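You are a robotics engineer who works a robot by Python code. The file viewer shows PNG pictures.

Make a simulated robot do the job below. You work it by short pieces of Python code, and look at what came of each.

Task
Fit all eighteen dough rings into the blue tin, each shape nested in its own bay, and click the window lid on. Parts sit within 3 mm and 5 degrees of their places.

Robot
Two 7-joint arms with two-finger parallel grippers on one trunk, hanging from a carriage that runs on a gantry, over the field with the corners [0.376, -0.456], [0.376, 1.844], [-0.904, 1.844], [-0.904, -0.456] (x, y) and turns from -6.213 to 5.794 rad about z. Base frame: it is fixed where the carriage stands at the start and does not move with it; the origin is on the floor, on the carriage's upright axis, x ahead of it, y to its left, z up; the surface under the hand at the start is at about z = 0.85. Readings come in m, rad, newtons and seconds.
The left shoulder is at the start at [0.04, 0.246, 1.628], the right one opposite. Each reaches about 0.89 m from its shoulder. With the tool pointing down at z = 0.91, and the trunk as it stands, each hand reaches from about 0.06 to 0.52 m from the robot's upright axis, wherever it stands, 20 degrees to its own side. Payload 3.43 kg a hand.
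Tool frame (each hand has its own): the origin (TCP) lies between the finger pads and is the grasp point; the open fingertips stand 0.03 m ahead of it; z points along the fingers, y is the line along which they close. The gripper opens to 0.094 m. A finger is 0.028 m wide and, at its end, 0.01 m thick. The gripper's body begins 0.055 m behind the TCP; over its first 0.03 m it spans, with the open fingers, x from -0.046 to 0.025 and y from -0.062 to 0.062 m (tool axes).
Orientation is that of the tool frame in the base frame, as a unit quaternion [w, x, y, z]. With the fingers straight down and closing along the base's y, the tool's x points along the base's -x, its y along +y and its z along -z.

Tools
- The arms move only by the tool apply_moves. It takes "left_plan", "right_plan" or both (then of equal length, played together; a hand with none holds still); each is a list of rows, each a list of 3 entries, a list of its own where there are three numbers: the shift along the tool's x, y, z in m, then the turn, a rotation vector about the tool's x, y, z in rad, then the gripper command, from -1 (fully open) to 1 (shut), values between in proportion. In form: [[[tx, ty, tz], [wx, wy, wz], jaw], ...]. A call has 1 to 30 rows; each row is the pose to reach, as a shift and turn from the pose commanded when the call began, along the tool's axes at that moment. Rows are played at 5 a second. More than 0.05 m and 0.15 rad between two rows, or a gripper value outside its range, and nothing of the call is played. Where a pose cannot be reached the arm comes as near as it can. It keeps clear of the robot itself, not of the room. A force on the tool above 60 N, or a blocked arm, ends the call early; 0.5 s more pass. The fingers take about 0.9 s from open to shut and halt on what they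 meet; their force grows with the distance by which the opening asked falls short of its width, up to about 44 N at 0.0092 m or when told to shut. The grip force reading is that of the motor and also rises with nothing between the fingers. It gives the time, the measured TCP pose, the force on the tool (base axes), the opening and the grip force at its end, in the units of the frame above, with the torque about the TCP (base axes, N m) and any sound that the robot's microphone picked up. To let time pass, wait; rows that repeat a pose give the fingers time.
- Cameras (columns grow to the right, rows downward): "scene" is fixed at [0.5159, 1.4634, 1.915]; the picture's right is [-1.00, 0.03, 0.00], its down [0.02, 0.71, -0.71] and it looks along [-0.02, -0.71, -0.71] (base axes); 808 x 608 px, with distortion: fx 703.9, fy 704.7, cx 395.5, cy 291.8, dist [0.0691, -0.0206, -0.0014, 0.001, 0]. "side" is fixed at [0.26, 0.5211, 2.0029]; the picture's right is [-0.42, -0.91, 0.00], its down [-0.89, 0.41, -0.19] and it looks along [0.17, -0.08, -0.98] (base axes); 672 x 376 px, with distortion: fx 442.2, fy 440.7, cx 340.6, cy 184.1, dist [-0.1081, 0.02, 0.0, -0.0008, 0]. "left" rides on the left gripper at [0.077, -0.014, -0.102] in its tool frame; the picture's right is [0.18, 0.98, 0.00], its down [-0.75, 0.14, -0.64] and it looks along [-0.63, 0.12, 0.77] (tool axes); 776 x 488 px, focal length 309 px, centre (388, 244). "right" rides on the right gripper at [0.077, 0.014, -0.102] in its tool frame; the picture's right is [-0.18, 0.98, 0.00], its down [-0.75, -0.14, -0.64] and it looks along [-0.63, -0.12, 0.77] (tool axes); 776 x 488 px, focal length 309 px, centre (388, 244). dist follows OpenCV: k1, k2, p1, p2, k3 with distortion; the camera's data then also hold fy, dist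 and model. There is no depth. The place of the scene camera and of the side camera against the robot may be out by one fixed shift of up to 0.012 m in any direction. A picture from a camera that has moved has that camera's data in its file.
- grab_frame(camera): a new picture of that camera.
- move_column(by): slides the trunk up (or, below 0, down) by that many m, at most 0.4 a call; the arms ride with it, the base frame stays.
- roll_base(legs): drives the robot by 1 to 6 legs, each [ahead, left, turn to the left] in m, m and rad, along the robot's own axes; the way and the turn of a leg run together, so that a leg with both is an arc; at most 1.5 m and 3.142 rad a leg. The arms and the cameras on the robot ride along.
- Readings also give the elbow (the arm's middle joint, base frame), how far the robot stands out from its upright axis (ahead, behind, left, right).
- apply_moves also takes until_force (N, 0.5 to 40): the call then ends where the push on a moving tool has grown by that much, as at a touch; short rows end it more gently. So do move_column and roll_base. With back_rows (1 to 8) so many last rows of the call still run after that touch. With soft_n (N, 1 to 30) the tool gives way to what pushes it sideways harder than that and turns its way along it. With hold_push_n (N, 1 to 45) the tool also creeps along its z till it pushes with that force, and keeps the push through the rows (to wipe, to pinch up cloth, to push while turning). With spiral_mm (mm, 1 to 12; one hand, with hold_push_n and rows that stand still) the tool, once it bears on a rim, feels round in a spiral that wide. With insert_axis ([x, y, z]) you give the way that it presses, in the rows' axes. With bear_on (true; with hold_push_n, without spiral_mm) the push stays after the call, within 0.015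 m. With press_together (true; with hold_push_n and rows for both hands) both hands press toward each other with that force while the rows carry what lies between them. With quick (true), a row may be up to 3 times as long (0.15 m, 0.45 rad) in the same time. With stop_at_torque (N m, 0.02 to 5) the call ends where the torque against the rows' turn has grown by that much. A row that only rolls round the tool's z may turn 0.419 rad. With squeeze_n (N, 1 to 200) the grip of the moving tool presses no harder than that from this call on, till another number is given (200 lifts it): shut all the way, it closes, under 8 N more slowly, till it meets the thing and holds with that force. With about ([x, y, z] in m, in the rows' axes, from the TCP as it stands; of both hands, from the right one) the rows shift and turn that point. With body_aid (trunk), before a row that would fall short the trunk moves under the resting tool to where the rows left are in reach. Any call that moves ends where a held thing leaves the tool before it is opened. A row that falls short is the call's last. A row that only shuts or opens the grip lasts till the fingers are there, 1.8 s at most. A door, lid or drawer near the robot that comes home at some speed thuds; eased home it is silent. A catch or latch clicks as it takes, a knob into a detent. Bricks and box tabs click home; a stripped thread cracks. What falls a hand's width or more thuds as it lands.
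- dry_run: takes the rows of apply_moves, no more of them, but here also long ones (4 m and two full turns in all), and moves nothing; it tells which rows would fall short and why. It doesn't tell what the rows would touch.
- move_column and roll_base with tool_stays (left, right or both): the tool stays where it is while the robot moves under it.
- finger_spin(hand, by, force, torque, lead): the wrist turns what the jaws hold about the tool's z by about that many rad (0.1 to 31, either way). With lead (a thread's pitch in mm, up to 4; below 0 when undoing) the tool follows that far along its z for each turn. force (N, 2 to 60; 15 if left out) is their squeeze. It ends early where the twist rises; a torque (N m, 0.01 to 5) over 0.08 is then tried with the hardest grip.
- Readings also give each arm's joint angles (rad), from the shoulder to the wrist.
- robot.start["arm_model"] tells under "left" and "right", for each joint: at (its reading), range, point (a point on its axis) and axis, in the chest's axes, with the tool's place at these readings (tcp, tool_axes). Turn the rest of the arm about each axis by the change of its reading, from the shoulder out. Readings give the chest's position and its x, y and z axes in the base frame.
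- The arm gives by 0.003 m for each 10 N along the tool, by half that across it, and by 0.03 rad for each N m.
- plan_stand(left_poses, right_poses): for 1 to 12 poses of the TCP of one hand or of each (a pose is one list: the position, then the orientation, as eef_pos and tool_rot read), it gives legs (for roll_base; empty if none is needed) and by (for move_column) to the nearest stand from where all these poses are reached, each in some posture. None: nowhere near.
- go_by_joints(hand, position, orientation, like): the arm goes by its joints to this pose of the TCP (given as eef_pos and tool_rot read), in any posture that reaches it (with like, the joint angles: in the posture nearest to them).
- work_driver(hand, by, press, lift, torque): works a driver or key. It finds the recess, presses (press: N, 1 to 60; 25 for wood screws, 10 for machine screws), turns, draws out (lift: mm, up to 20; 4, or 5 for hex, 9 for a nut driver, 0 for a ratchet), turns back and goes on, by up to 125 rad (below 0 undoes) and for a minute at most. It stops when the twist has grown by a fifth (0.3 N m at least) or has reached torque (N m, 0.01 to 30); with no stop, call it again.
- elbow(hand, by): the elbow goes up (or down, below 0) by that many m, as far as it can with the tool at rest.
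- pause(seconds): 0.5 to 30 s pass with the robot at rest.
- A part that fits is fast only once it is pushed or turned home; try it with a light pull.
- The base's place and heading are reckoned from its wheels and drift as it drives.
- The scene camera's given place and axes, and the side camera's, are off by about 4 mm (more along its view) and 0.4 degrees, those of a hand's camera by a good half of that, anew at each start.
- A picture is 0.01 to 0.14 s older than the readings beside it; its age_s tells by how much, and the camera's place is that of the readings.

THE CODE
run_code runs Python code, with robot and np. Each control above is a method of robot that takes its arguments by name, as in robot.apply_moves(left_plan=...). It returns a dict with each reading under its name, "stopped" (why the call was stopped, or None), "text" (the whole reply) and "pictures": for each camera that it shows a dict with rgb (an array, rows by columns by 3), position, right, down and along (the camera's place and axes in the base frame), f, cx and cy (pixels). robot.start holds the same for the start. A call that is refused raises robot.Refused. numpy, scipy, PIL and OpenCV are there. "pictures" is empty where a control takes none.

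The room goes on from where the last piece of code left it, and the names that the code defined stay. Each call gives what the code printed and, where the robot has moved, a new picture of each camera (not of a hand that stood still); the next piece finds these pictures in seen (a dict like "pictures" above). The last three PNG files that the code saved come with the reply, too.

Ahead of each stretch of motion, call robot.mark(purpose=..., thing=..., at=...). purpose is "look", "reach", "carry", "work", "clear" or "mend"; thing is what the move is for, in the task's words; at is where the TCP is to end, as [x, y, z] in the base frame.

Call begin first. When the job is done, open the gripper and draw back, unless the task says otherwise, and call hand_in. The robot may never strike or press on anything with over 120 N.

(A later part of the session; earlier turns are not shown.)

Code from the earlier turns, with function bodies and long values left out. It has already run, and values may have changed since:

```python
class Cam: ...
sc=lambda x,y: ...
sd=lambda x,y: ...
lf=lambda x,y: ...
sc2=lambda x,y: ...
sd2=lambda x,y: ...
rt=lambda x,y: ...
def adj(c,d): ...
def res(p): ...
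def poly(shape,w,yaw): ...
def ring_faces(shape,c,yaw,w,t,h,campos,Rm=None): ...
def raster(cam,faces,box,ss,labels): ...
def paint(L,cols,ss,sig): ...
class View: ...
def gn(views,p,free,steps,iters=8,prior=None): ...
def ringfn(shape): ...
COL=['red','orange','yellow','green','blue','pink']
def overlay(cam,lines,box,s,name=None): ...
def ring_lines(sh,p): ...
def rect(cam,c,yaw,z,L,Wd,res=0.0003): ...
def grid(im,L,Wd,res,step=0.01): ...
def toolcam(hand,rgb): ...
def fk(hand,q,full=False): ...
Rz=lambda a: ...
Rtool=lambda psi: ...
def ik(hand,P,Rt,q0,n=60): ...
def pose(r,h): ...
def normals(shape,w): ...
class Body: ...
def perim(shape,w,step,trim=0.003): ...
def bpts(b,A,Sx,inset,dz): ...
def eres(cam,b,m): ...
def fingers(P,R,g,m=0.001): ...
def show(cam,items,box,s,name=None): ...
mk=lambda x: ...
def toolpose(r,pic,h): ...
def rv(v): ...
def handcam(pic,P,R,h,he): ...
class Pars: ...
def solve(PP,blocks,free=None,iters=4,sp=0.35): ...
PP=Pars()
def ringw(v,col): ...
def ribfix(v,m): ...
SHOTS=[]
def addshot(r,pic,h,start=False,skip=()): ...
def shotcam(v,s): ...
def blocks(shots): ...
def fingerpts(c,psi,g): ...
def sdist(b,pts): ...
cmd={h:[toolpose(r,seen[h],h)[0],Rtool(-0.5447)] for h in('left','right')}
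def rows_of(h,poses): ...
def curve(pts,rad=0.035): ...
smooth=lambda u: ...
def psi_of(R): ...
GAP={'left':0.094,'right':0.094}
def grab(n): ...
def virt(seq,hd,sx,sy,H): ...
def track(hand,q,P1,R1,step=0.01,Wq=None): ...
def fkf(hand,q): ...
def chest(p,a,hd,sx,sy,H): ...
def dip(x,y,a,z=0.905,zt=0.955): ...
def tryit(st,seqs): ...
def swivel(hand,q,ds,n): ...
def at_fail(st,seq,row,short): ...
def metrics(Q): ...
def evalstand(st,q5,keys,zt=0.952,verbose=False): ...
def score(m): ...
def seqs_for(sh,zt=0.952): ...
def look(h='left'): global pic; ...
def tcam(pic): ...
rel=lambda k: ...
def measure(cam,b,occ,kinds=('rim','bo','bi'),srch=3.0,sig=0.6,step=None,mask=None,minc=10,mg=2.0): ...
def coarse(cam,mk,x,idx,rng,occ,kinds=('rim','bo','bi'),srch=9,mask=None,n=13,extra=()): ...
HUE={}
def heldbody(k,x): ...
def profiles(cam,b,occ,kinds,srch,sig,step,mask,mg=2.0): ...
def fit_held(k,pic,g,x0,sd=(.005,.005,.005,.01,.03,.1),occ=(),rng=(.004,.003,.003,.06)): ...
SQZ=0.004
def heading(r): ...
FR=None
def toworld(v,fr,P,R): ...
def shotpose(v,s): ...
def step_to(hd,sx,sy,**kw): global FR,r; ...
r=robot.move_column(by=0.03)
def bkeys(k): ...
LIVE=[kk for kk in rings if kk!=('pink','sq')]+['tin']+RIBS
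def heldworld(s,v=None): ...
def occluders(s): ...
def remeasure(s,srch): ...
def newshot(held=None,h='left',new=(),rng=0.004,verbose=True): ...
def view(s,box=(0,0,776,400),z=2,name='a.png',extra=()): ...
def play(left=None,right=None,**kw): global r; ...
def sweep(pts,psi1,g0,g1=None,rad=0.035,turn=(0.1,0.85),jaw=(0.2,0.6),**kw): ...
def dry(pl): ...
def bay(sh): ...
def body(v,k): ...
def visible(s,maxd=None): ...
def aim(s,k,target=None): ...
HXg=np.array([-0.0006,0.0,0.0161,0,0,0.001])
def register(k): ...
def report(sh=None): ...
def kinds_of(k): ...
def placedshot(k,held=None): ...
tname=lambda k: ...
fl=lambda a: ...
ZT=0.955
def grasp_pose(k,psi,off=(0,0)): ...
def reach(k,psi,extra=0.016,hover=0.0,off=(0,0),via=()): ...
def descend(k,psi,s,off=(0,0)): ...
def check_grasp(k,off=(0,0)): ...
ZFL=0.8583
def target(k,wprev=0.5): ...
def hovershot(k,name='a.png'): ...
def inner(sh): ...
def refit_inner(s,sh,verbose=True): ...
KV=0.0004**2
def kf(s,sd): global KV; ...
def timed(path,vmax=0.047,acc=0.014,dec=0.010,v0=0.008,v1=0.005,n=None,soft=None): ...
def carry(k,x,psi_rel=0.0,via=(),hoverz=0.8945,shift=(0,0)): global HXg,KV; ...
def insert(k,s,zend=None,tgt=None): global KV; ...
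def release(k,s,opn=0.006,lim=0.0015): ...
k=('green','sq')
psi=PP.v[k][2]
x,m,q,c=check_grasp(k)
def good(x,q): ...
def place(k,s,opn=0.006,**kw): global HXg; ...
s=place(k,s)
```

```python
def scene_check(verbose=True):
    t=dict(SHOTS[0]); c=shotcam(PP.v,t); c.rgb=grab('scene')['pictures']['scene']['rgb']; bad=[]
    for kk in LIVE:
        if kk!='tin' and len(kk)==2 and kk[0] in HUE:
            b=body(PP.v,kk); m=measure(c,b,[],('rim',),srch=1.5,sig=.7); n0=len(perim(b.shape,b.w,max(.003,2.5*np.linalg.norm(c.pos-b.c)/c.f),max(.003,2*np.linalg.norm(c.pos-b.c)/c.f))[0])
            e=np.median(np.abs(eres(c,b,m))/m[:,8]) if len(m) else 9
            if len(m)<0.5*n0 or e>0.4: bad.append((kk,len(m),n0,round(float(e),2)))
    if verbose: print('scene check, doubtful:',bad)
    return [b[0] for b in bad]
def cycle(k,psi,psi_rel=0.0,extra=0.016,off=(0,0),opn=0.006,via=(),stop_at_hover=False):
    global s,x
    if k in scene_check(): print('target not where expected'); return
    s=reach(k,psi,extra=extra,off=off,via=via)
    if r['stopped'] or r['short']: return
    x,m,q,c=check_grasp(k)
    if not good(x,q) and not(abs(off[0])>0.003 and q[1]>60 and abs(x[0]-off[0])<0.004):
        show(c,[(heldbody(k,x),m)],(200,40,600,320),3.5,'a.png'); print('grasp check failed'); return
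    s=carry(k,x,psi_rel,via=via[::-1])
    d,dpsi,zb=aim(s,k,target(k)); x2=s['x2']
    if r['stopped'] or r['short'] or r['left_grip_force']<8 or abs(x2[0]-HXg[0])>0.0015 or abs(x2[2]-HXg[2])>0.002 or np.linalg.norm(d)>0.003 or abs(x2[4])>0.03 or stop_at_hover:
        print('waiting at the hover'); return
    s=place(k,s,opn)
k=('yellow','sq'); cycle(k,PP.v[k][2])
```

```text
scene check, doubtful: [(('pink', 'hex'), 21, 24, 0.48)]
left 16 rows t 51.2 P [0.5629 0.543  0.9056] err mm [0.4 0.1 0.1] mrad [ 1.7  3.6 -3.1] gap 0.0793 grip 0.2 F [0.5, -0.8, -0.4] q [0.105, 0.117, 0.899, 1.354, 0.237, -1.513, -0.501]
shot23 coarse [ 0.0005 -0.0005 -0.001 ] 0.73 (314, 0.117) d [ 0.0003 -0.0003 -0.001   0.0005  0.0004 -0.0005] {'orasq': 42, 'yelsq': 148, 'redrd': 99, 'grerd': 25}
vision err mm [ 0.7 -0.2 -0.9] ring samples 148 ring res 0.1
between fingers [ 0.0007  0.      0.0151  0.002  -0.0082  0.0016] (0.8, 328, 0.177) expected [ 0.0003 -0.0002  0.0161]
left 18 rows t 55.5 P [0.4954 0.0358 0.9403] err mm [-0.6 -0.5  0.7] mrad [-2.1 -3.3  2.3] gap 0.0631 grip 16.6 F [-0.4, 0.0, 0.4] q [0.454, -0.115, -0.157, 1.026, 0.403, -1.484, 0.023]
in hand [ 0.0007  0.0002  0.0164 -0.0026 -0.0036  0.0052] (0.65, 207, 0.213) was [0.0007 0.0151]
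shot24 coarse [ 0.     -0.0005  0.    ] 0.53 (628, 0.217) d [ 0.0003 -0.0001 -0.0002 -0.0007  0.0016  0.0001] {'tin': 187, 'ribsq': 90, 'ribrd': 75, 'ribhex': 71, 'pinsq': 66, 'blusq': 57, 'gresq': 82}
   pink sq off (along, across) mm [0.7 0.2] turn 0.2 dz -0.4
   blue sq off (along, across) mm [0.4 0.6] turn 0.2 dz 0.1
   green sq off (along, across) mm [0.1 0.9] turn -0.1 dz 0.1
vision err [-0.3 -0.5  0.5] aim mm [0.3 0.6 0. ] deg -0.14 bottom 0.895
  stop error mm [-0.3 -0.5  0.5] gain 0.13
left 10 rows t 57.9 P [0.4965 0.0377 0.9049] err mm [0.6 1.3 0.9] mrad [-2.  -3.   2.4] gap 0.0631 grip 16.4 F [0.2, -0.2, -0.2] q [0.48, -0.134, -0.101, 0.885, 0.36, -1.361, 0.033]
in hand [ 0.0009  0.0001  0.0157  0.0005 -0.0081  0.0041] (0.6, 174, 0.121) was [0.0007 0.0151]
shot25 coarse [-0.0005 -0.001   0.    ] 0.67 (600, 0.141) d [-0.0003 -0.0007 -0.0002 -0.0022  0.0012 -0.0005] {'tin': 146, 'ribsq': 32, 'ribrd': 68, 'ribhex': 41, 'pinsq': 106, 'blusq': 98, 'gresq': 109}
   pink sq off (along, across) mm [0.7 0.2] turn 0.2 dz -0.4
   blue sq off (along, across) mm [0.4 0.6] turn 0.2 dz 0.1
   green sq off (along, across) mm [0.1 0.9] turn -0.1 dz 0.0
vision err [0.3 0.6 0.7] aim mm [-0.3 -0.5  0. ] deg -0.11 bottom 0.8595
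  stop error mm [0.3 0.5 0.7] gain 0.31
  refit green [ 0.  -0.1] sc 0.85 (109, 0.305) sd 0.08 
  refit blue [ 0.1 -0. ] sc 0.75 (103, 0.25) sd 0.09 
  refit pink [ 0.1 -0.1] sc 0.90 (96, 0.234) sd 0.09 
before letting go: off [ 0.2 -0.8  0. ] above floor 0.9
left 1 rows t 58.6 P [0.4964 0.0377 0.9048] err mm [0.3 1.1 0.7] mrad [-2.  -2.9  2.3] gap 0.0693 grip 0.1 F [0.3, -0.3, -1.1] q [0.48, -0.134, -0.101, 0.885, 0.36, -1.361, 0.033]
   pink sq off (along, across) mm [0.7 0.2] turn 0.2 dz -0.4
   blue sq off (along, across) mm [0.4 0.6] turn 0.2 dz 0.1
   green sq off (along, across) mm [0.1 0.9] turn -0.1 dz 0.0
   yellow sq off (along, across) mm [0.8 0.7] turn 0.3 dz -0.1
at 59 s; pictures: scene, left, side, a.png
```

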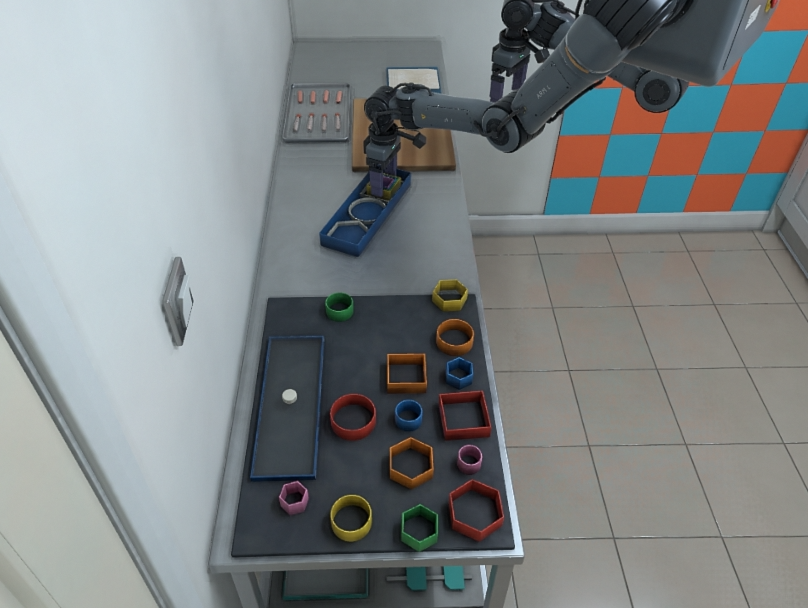

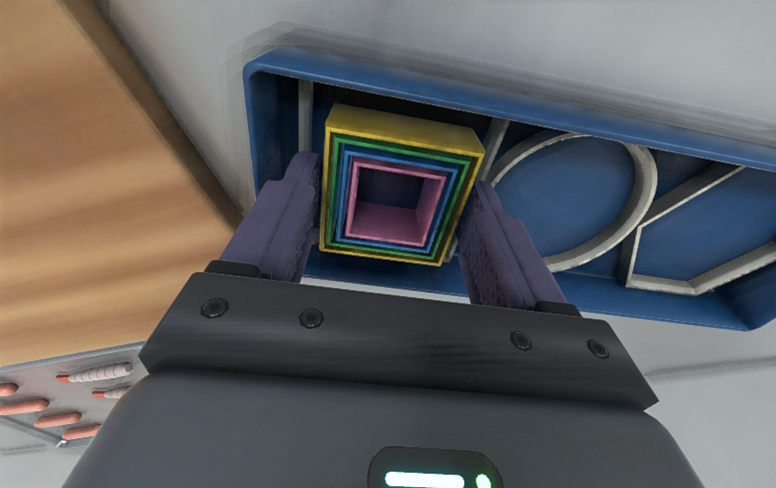

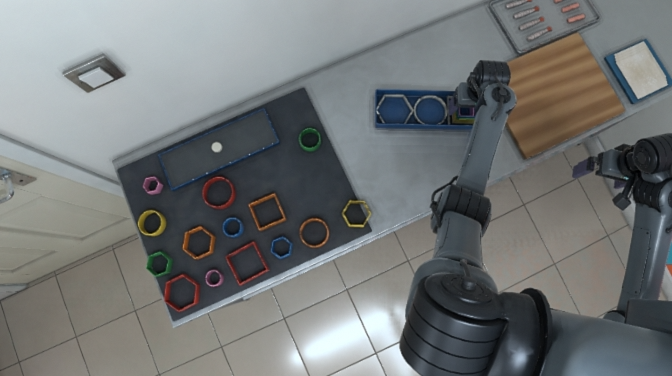

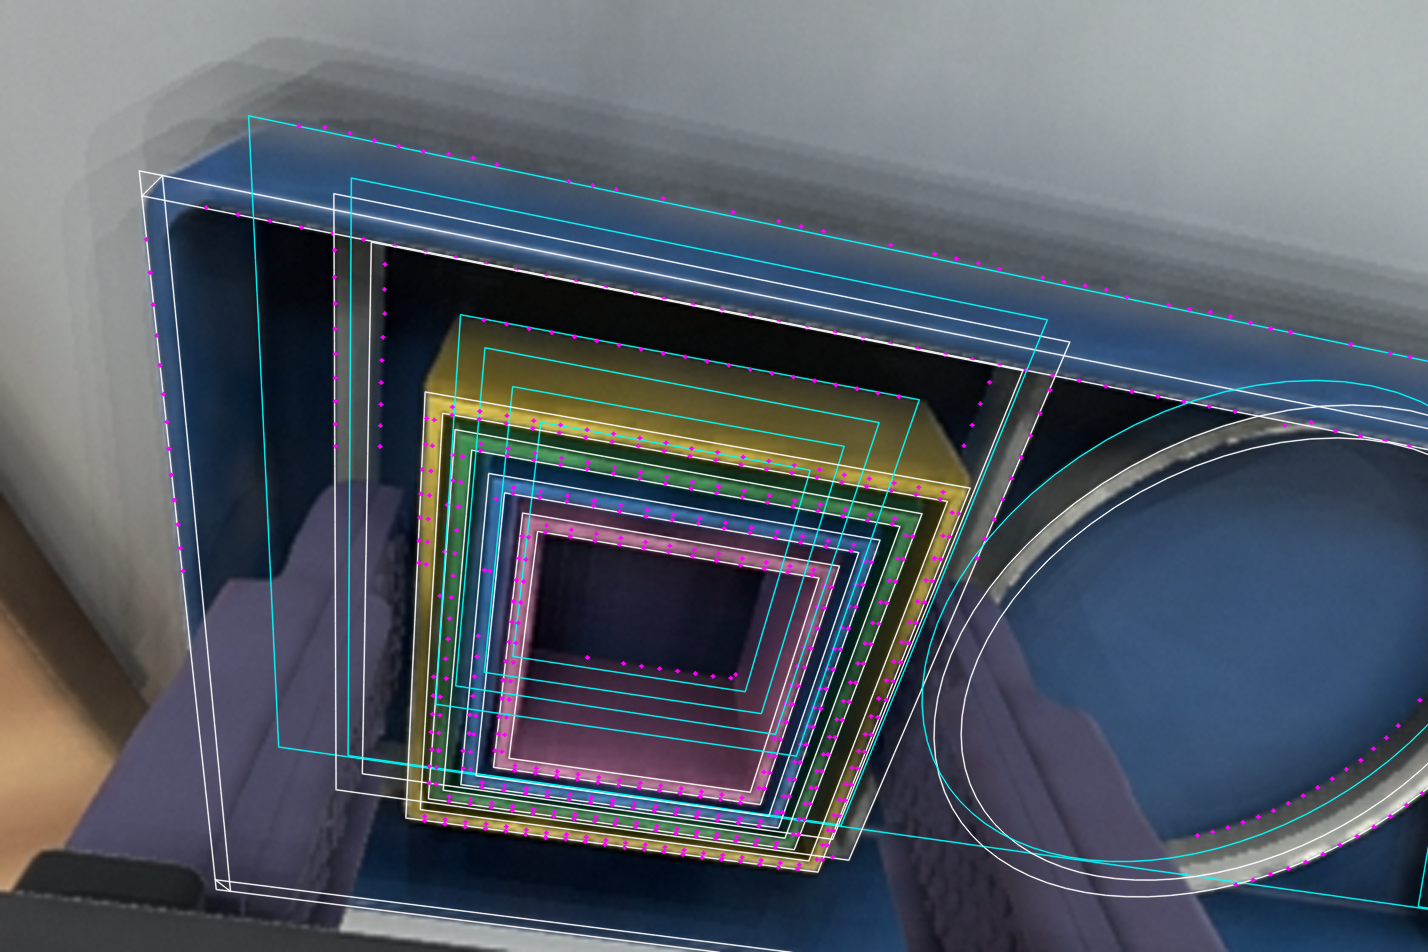

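```python
k=('orange','sq'); cycle(k,PP.v[k][2])
```

```text
scene check, doubtful: [(('pink', 'hex'), 21, 24, 0.48)]
left 18 rows t 62.7 P [0.4642 0.6307 0.9049] err mm [ 0.8  0.8 -0.6] mrad [-1.8 -0.4 -0. ] gap 0.0871 grip 0.1 F [0.9, 0.5, 0.4] q [0.005, -0.019, 1.183, 1.55, 0.288, -1.534, -0.806]
shot27 coarse [ 0.0005 -0.0005 -0.001 ] 0.79 (414, 0.136) d [ 0.0003 -0.0005 -0.0008 -0.0009  0.0003  0.0007] {'redsq': 63, 'orasq': 169, 'yelrd': 34, 'grerd': 9, 'blurd': 57, 'orahex': 82}
vision err mm [ 1.1  0.3 -1.4] ring samples 169 ring res 0.11
between fingers [ 0.0011 -0.0003  0.0147 -0.0032 -0.0041 -0.0011] (0.86, 386, 0.14) expected [ 0.0008 -0.0007  0.0154]
left 20 rows t 67.6 P [0.4969 0.0369 0.9397] err mm [0.2 0.5 0.6] mrad [1.6 1.1 2. ] gap 0.0707 grip 17.0 F [0.4, -0.7, -1.4] q [0.456, -0.11, -0.157, 1.026, 0.386, -1.489, 0.04]
in hand [ 0.0012  0.0002  0.0154 -0.0036 -0.0009  0.0002] (0.59, 235, 0.154) was [0.0011 0.0147]
shot28 coarse [ 0.     -0.0005  0.    ] 0.57 (766, 0.2) d [-0.0003 -0.0006  0.0002 -0.0009  0.0003 -0.0002] {'tin': 200, 'ribsq': 53, 'ribrd': 72, 'ribhex': 73, 'pinsq': 105, 'blusq': 65, 'gresq': 77, 'yelsq': 121}
   pink sq off (along, across) mm [0.7 0.1] turn 0.1 dz -0.5
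   blue sq off (along, across) mm [0.5 0.5] turn 0.2 dz -0.1
   green sq off (along, across) mm [0.  0.9] turn -0.2 dz 0.1
   yellow sq off (along, across) mm [0.6 0.8] turn 0.3 dz 0.1
vision err [-0.1 -0.   0.7] aim mm [ 0.1 -0.   0. ] deg -0.1 bottom 0.8952
  stop error mm [-0.1 -0.   0.7] gain 0.13
left 10 rows t 70.0 P [0.4954 0.0364 0.903 ] err mm [-1.2  0.1 -0.5] mrad [0.9 1.4 1.7] gap 0.0707 grip 17.3 F [-1.0, 0.1, -0.2] q [0.487, -0.133, -0.105, 0.874, 0.346, -1.363, 0.051]
in hand [ 0.0015  0.0002  0.0143 -0.0006 -0.0026 -0.0019] (0.49, 198, 0.192) was [0.0011 0.0147]
shot29 coarse [ 0.001  -0.0005  0.    ] 0.71 (720, 0.143) d [ 0.0006 -0.0004  0.0005 -0.0002  0.0004 -0.0001] {'tin': 142, 'ribsq': 22, 'ribrd': 66, 'ribhex': 40, 'pinsq': 105, 'blusq': 105, 'gresq': 128, 'yelsq': 112}
   pink sq off (along, across) mm [0.7 0.1] turn 0.1 dz -0.5
   blue sq off (along, across) mm [0.5 0.5] turn 0.2 dz -0.2
   green sq off (along, across) mm [0.  0.9] turn -0.2 dz 0.0
   yellow sq off (along, across) mm [0.7 0.7] turn 0.3 dz -0.0
vision err [-0.6 -0.3  0. ] aim mm [0.7 0.3 0. ] deg -0.1 bottom 0.8588
  stop error mm [-0.6 -0.3 -0. ] gain 0.30
  refit yellow [0.1 0. ] sc 0.90 (112, 0.223) sd 0.06 
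  refit green [ 0.1 -0. ] sc 0.83 (132, 0.262) sd 0.06 
  refit blue [ 0.1 -0.1] sc 0.84 (106, 0.243) sd 0.08 
  refit pink [ 0. -0.] sc 0.91 (96, 0.179) sd 0.09 
before letting go: off [ 1.  -0.2  0. ] above floor 0.6
left 1 rows t 70.8 P [0.4955 0.0362 0.9032] err mm [-0.9  0.  -0.2] mrad [0.7 1.3 1.7] gap 0.0771 grip 0.1 F [0.1, 0.6, -0.4] q [0.487, -0.133, -0.105, 0.874, 0.344, -1.363, 0.051]
   pink sq off (along, across) mm [0.7 0.1] turn 0.1 dz -0.5
   blue sq off (along, across) mm [0.5 0.5] turn 0.2 dz -0.2
   green sq off (along, across) mm [0.  0.9] turn -0.2 dz 0.0
   yellow sq off (along, across) mm [0.7 0.7] turn 0.3 dz -0.0
   orange sq off (along, across) mm [-0.1  0.8] turn 0.1 dz -0.0
at 71 s; pictures: scene, left, side, a.png
```

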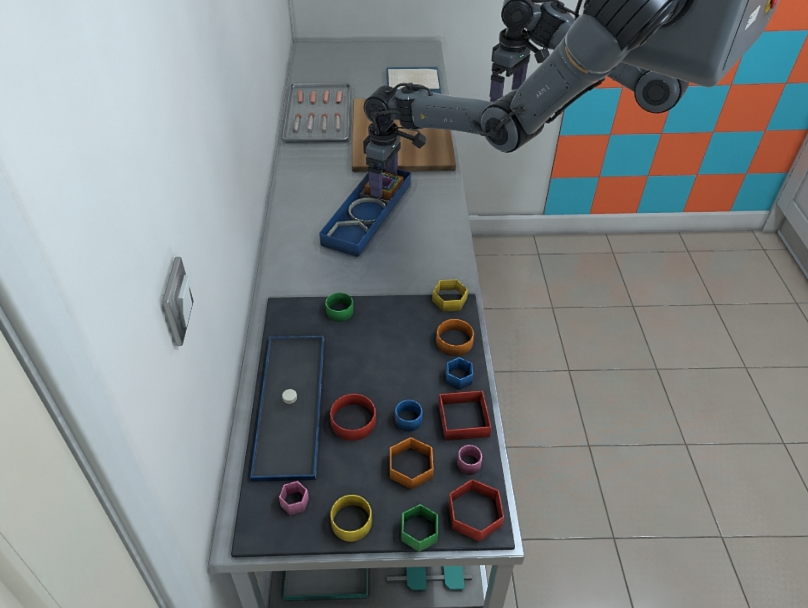

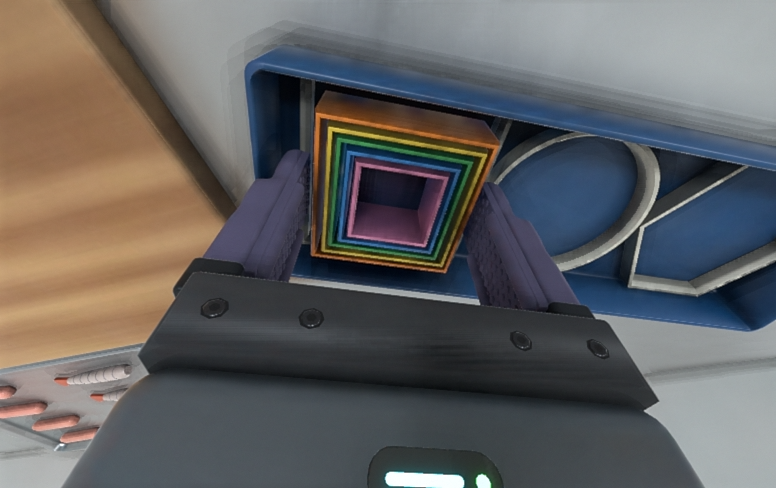

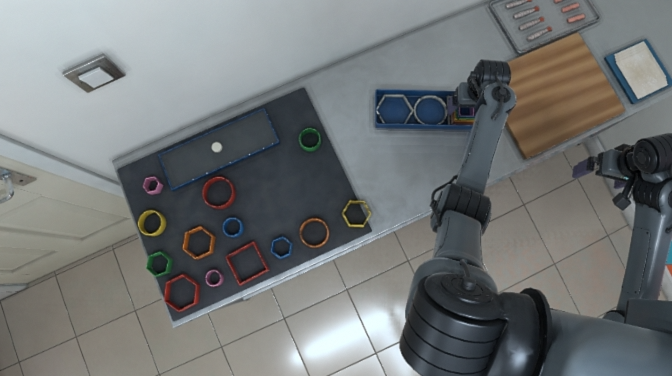

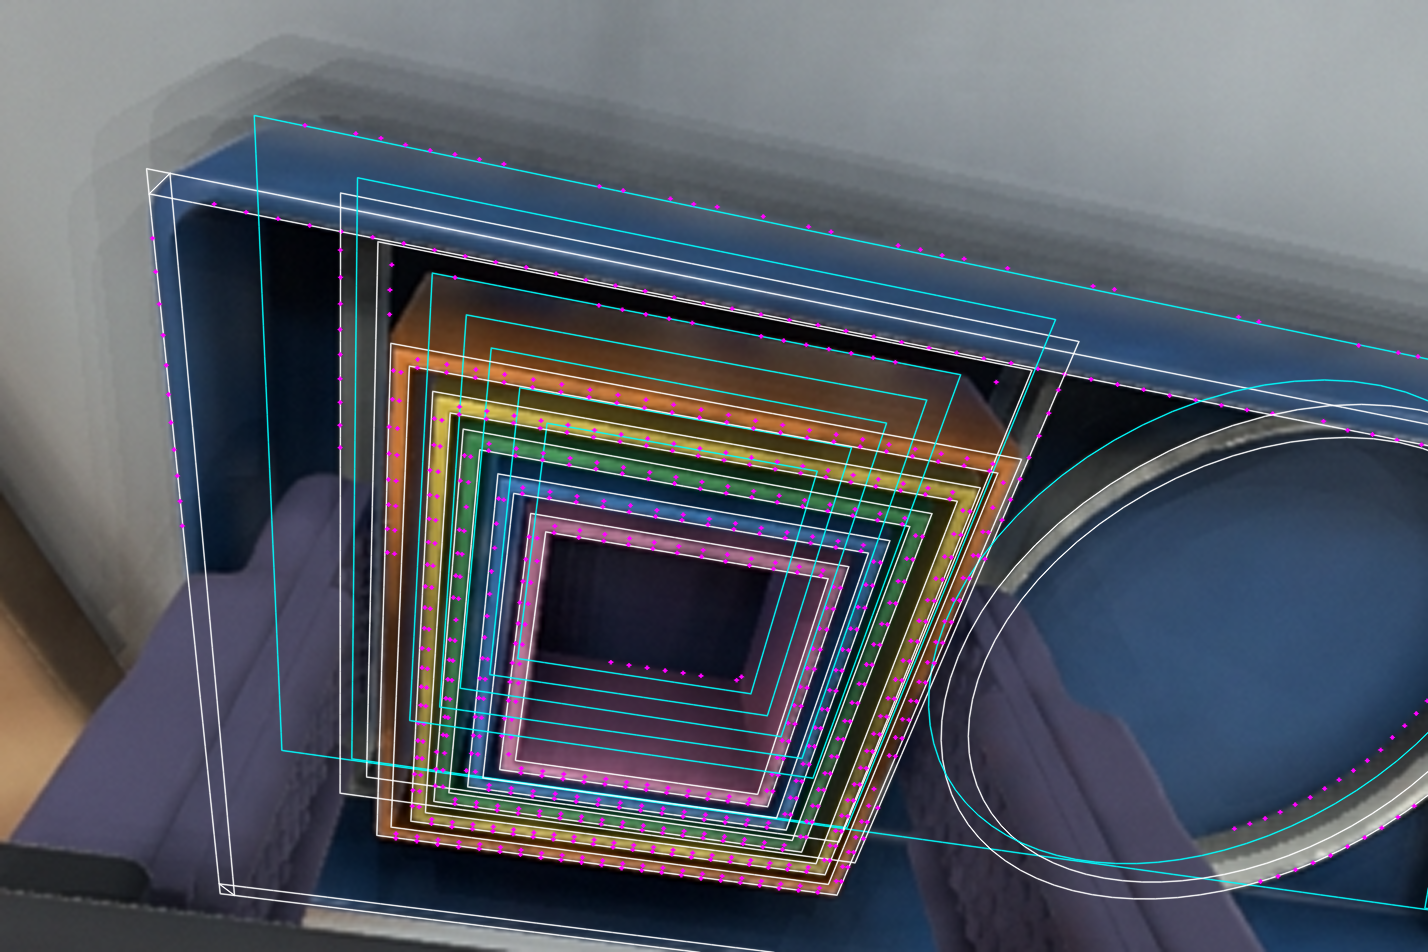

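```python
def target(k,wprev=0.4):
    c_,psi=bay(k[1]); i=COL.index(k[0])
    if i==5: return c_
    pv=PP.v[(COL[i+1],k[1],'in')][:2]; return c_+(0.25 if i==0 else wprev)*(pv-c_)
def insert(k,s,zend=None,tgt=None):
    global KV
    d,dpsi,zb=aim(s,k,target(k) if tgt is None else tgt); P,R=shotpose(PP.v,s); g=GAP['left']
    R2=Rz(dpsi if abs(dpsi)>0.008 else 0)@cmd['left'][1]; Pc=cmd['left'][0]; T=P+d
    zend=ZFL+0.0005 if zend is None else zend; top=0.8885; zc=zb+Pc[2]-P[2]; far=np.linalg.norm((T-Pc)[:2])>0.002
    zs=[zc-0.0005,zc-0.0015] if far else [zc-0.002]; n0=len(zs)
    while zs[-1]>top-0.001 and k[0]!='pink': zs.append(zs[-1]-0.0025)
    z1=0.868 if k[0]=='red' else zend+0.002
    n=int(np.ceil((zs[-1]-z1)/0.005)); zs+=list(np.linspace(zs[-1],z1,n+1)[1:])
    zs+=list(np.linspace(z1,zend,5 if k[0]=='red' else 2)[1:])
    pl=[(np.r_[(Pc+(T-Pc)*min(1,(i+1)/n0))[:2],P[2]+z-zb],R2,g) for i,z in enumerate(zs)]
    robot.mark(purpose="carry",thing=tname(k),at=fl(pl[-1][0]))
    play(left=pl,until_force=4)
    if r['stopped']: KV=0.001**2
    s=hovershot(k); kf(s,0.0006); refit_inner(s,k[1]); return s
k=('red','sq'); cycle(k,PP.v[k][2],stop_at_hover=True)
```

```text
scene check, doubtful: [(('pink', 'hex'), 21, 24, 0.48)]
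left 20 rows t 75.3 P [0.364  0.7281 0.9072] err mm [-0.2  0.6  1.7] mrad [-3.3 -4.6 -2.9] gap 0.0922 grip 0.1 F [0.6, -0.1, 0.8] q [0.01, -0.044, 1.553, 1.588, 0.297, -1.545, -1.101]
shot31 coarse [ 0.0005 -0.0005  0.    ] 0.66 (445, 0.131) d [ 0.0005 -0.0002 -0.0003 -0.0003  0.0021  0.0007] {'redsq': 192, 'orard': 30, 'blurd': 7, 'pinrd': 32, 'redhex': 113, 'bluhex': 71}
vision err mm [0.2 0.3 1.4] ring samples 192 ring res 0.1
between fingers [ 0.0003 -0.0004  0.0173 -0.0037  0.0002 -0.    ] (0.76, 432, 0.153) expected [-0.0001 -0.0005  0.0177]
left 22 rows t 80.6 P [0.4955 0.0357 0.9416] err mm [-0.4 -0.6 -0.2] mrad [ 2.4 -2.1  3.6] gap 0.0793 grip 17.5 F [0.7, -0.4, 0.0] q [0.45, -0.105, -0.162, 1.04, 0.353, -1.497, 0.073]
in hand [ 0.0002 -0.0001  0.0173 -0.0053  0.01   -0.0008] (0.52, 274, 0.213) was [0.0003 0.0173]
shot32 coarse [0.0005 0.     0.    ] 0.54 (906, 0.194) d [ 0.0003  0.0004  0.0005 -0.0019  0.001  -0.0011] {'tin': 191, 'ribsq': 60, 'ribrd': 68, 'ribhex': 74, 'pinsq': 94, 'blusq': 104, 'gresq': 94, 'yelsq': 103, 'orasq': 118}
   pink sq off (along, across) mm [0.7 0.1] turn 0.1 dz -0.6
   blue sq off (along, across) mm [0.5 0.4] turn 0.1 dz -0.4
   green sq off (along, across) mm [0.  0.9] turn -0.2 dz -0.1
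   yellow sq off (along, across) mm [0.8 0.6] turn 0.3 dz -0.2
   orange sq off (along, across) mm [-0.2  0.9] turn 0.1 dz 0.0
vision err [-0.  -0.1  0.3] aim mm [-0.   0.1  0. ] deg -0.15 bottom 0.8948
  stop error mm [-0.  -0.1  0.3] gain 0.12
waiting at the hover
at 81 s; pictures: scene, left, side, a.png
```

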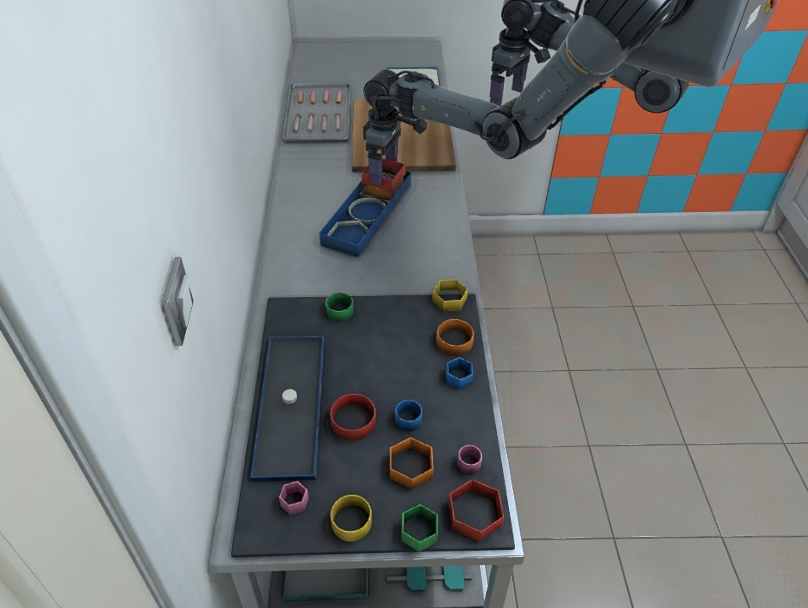

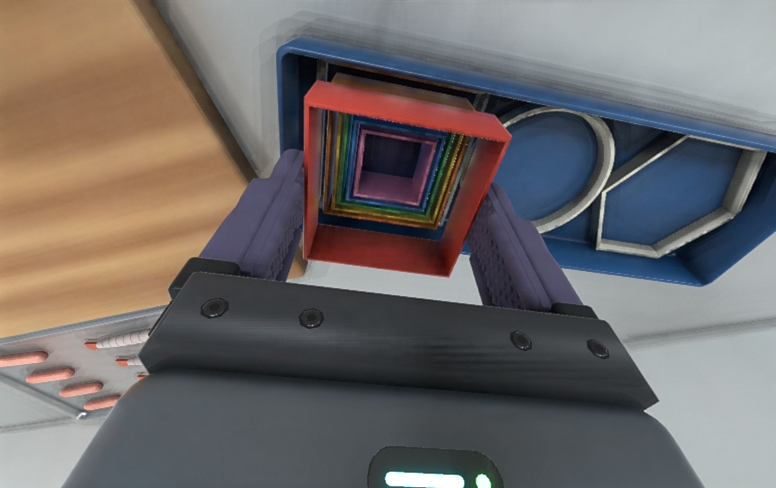

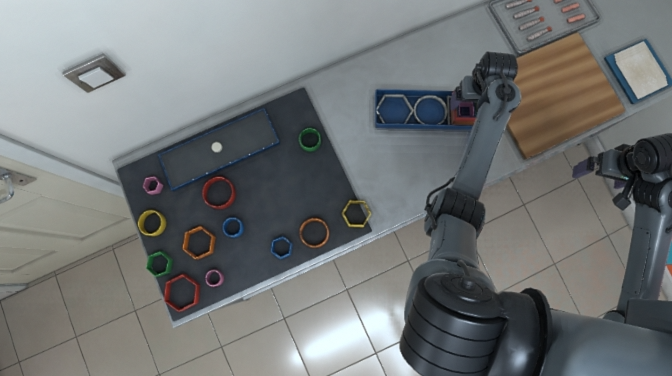

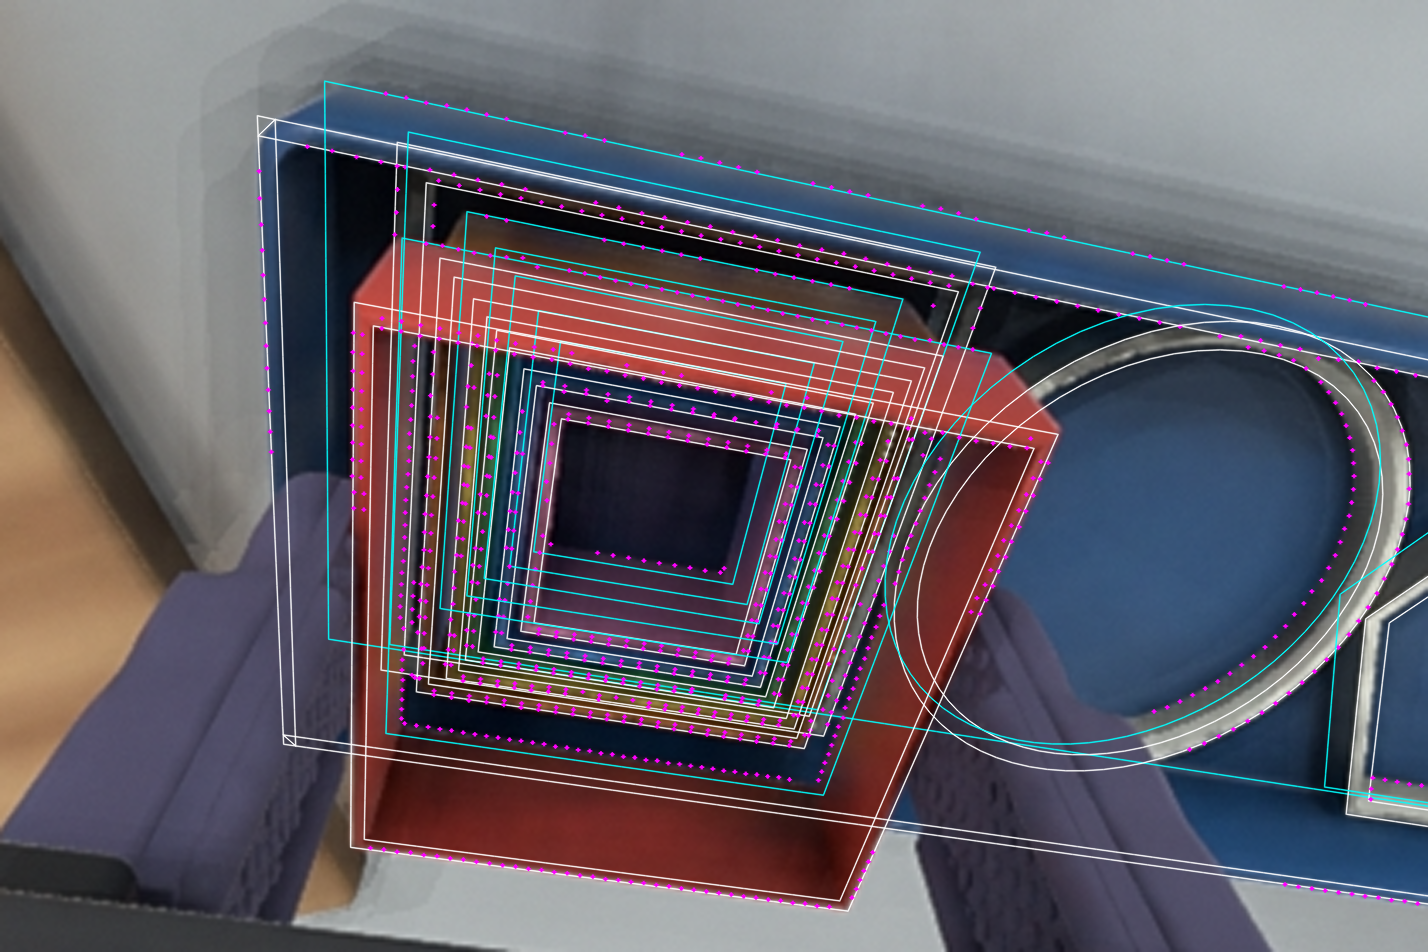

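```python
s=place(k,s)
```

```text
left 12 rows t 83.3 P [0.4958 0.0355 0.9059] err mm [ 0.  -0.7 -0.3] mrad [ 1.5 -1.9  3.1] gap 0.0793 grip 17.6 F [-0.7, -0.1, -0.6] q [0.48, -0.126, -0.115, 0.892, 0.318, -1.375, 0.082]
in hand [ 0.0003 -0.      0.0167  0.0049  0.0031 -0.0043] (0.5, 256, 0.262) was [0.0003 0.0173]
shot33 coarse [0.     0.0005 0.    ] 0.76 (909, 0.151) d [ 0.0001  0.0006  0.0002  0.0003  0.0019 -0.001 ] {'tin': 139, 'ribsq': 10, 'ribrd': 63, 'ribhex': 43, 'pinsq': 102, 'blusq': 105, 'gresq': 135, 'yelsq': 160, 'orasq': 152}
   pink sq off (along, across) mm [0.7 0.1] turn 0.1 dz -0.6
   blue sq off (along, across) mm [0.6 0.3] turn 0.1 dz -0.5
   green sq off (along, across) mm [0.1 0.8] turn -0.2 dz -0.1
   yellow sq off (along, across) mm [0.8 0.6] turn 0.3 dz -0.3
   orange sq off (along, across) mm [-0.1  0.8] turn 0.1 dz -0.1
vision err [ 0.1 -0.2 -0.1] aim mm [-0.1  0.1  0. ] deg -0.13 bottom 0.8587
  stop error mm [ 0.2 -0.2 -0.1] gain 0.29
  refit orange [ 0.1 -0. ] sc 0.79 (152, 0.249) sd 0.05 
  refit yellow [ 0.1 -0. ] sc 0.91 (160, 0.218) sd 0.05 
  refit green [ 0.1 -0. ] sc 0.86 (136, 0.259) sd 0.06 
  refit blue [ 0. -0.] sc 0.86 (105, 0.257) sd 0.08 
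  refit pink [ 0. -0.] sc 0.91 (95, 0.184) sd 0.09 
before letting go: off [0.1 0.1 0. ] above floor 0.7
left 1 rows t 84.0 P [0.4962 0.0357 0.9043] err mm [ 0.4 -0.5 -1.8] mrad [ 2.6 -2.   2.7] gap 0.0847 grip 0.1 F [0.4, -0.3, -0.5] q [0.48, -0.126, -0.113, 0.888, 0.316, -1.372, 0.082]
   pink sq off (along, across) mm [0.7 0.1] turn 0.1 dz -0.6
   blue sq off (along, across) mm [0.6 0.3] turn 0.1 dz -0.5
   green sq off (along, across) mm [0.1 0.8] turn -0.2 dz -0.1
   yellow sq off (along, across) mm [0.8 0.6] turn 0.3 dz -0.3
   orange sq off (along, across) mm [-0.1  0.8] turn 0.1 dz -0.1
   red sq off (along, across) mm [-0.1 -0.3] turn 0.0 dz -0.1
at 84 s; pictures: scene, left, side, a.png
```

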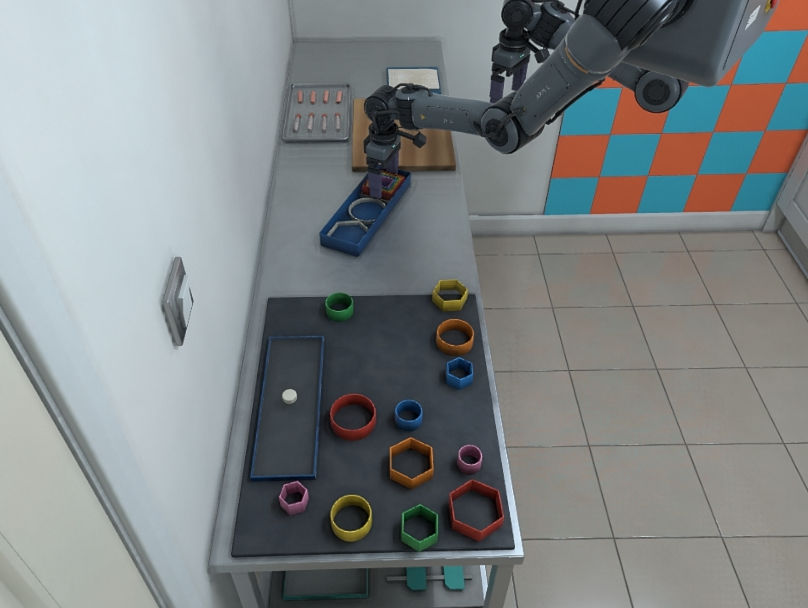

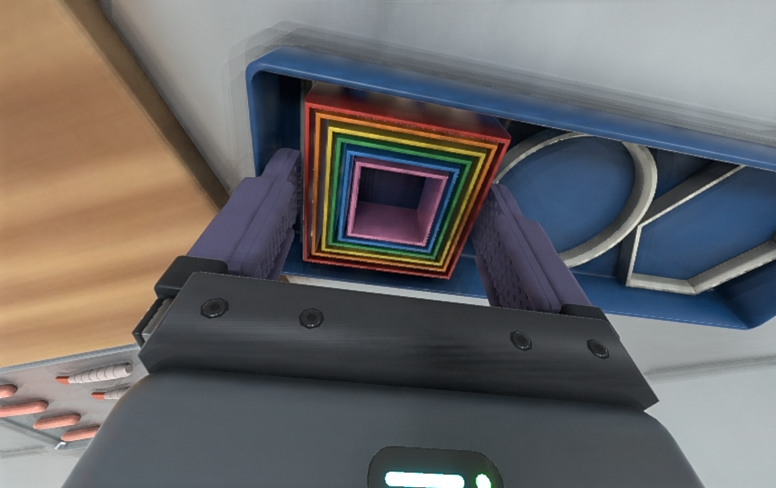

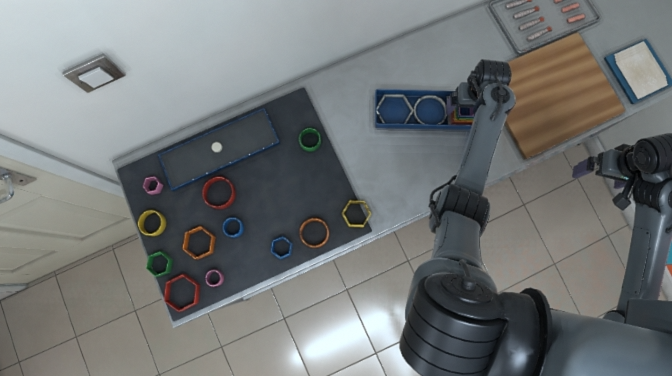

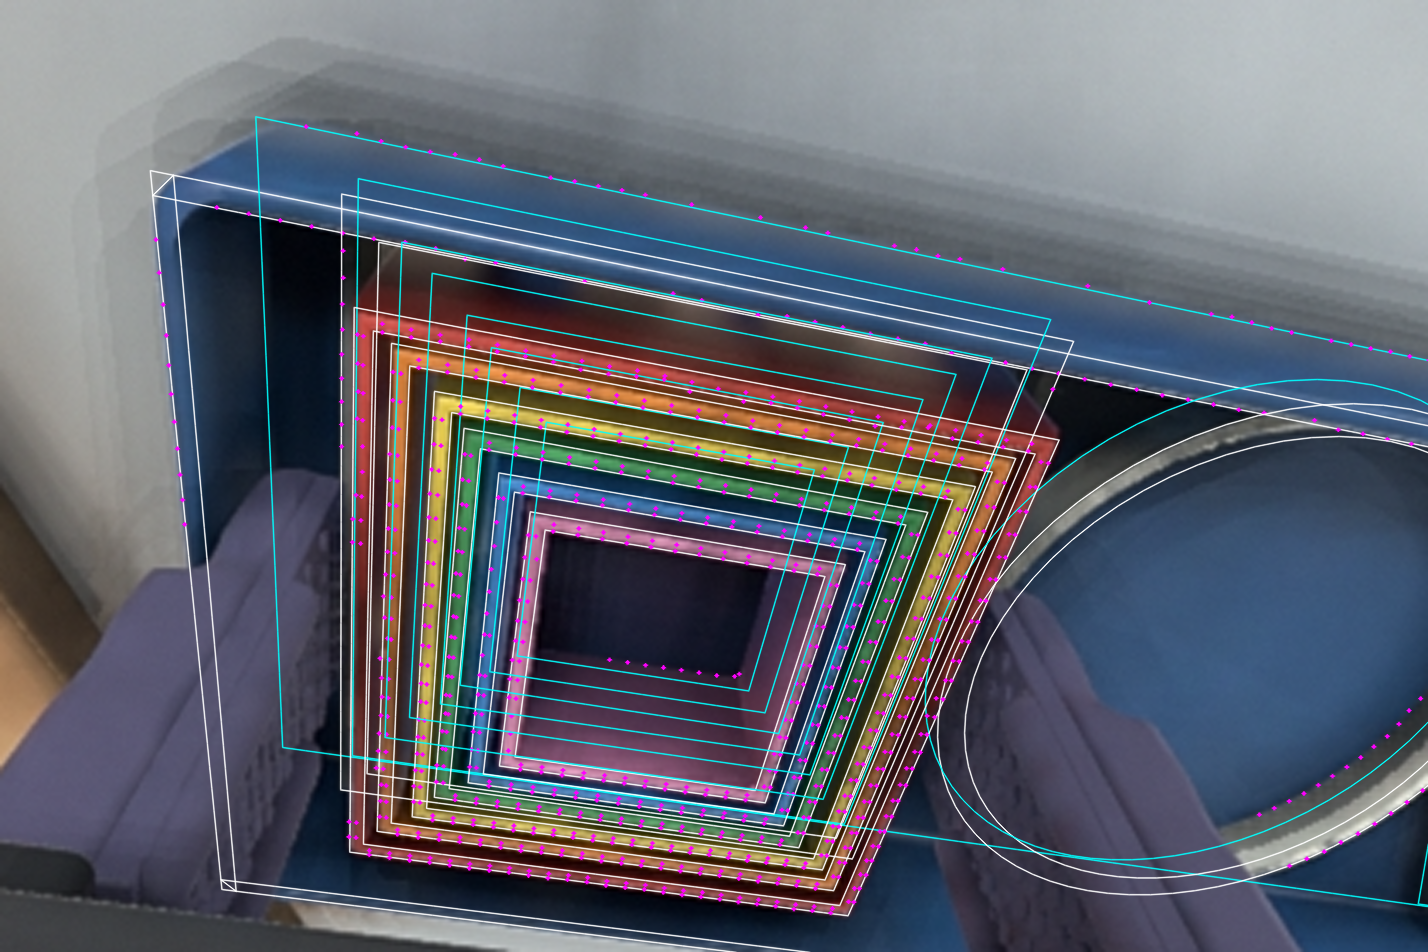

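```python
def clearance(k,psi,g):
    b=body(PP.v,k); pts=fingerpts(b.c[:2],psi,g)
    return round(1000*min([sdist(body(PP.v,j),pts) for j in LIVE if j!=k and j!='tin' and len(j)==2 and j[0] in HUE]+[.099]),1)
PSR=-np.radians(38); psr=bay('rd')[1]+PSR
for c_ in COL[::-1]: print(c_,clearance((c_,'rd'),psr,min(.094,ringw(PP.v,c_)+.016)))
P,R=cmd['left']
robot.mark(purpose="clear",thing="red square ring",at=fl([P[0],P[1],ZT]))
play(left=[(p,R,GAP['left']) for p in timed(curve([P,[P[0],P[1],ZT]]),v1=.01)])
s=newshot(); refit_inner(s,'sq',False); report(); kf(s,0.0008); Pb=cmd['left'][0]-toworld(PP.v,FR,*toolpose(r,pic,'left'))[0]
robot.mark(purpose="reach",thing="pink round ring",at=fl(grasp_pose(('pink','rd'),psr)))
step_to(-0.45,0.13,0.526)
s=newshot(); print(PP.v[FR]); view(s)
```

```text
pink 23.4
blue 16.1
green 99.0
yellow 30.7
orange 43.4
red 19.9
left 3 rows t 85.1 P [0.4955 0.037  0.9561] err mm [-0.4  0.8  1.1] mrad [ 0.9 -2.9  4. ] gap 0.0847 grip 0.1 F [0.9, -0.3, 0.3] q [0.443, -0.094, -0.182, 1.091, 0.363, -1.543, 0.073]
shot35 coarse [ 0.0005 -0.0005  0.    ] 0.65 (1293, 0.125) d [ 0.0004 -0.0006 -0.0001  0.0004  0.0009 -0.0007] {'tin': 217, 'ribsq': 32, 'ribrd': 82, 'ribhex': 87, 'pinsq': 95, 'blusq': 112, 'gresq': 132, 'yelsq': 160, 'orasq': 176, 'redsq': 200}
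   pink sq off (along, across) mm [0.7 0.1] turn 0.1 dz -0.6
   blue sq off (along, across) mm [0.6 0.3] turn 0.1 dz -0.5
   green sq off (along, across) mm [0.1 0.8] turn -0.2 dz -0.1
   yellow sq off (along, across) mm [0.8 0.6] turn 0.3 dz -0.3
   orange sq off (along, across) mm [-0.1  0.8] turn 0.1 dz -0.1
   red sq off (along, across) mm [-0.1 -0.3] turn 0.0 dz -0.1
  stop error mm [0.1 0.2 1. ] gain 0.14
left [0.5665 0.226  0.955 ] -0.21199467379656056 -0.21486532915182277
right [0.3032 0.015  1.0535] -0.44675669202963597 -0.44598790010171374
None [-0.0138, 0.3201, 1.4777] -0.44607024610389323 0.0847 [0.442, -0.094, -0.18, 1.091, 0.363, -1.543, 0.073] 21
shot36 coarse [0.0005 0.     0.    ] 0.72 (700, 0.301) d [ 0.      0.      0.0002 -0.0005 -0.     -0.    ] {'grerd': 69, 'tin': 172, 'ribrd': 111, 'ribhex': 98, 'pinsq': 21, 'blusq': 32, 'gresq': 38, 'yelsq': 47, 'orasq': 52, 'redsq': 60}
[-0.0002  0.0009 -0.0008]
at 87 s; pictures: scene, right, left, side, a.png
```

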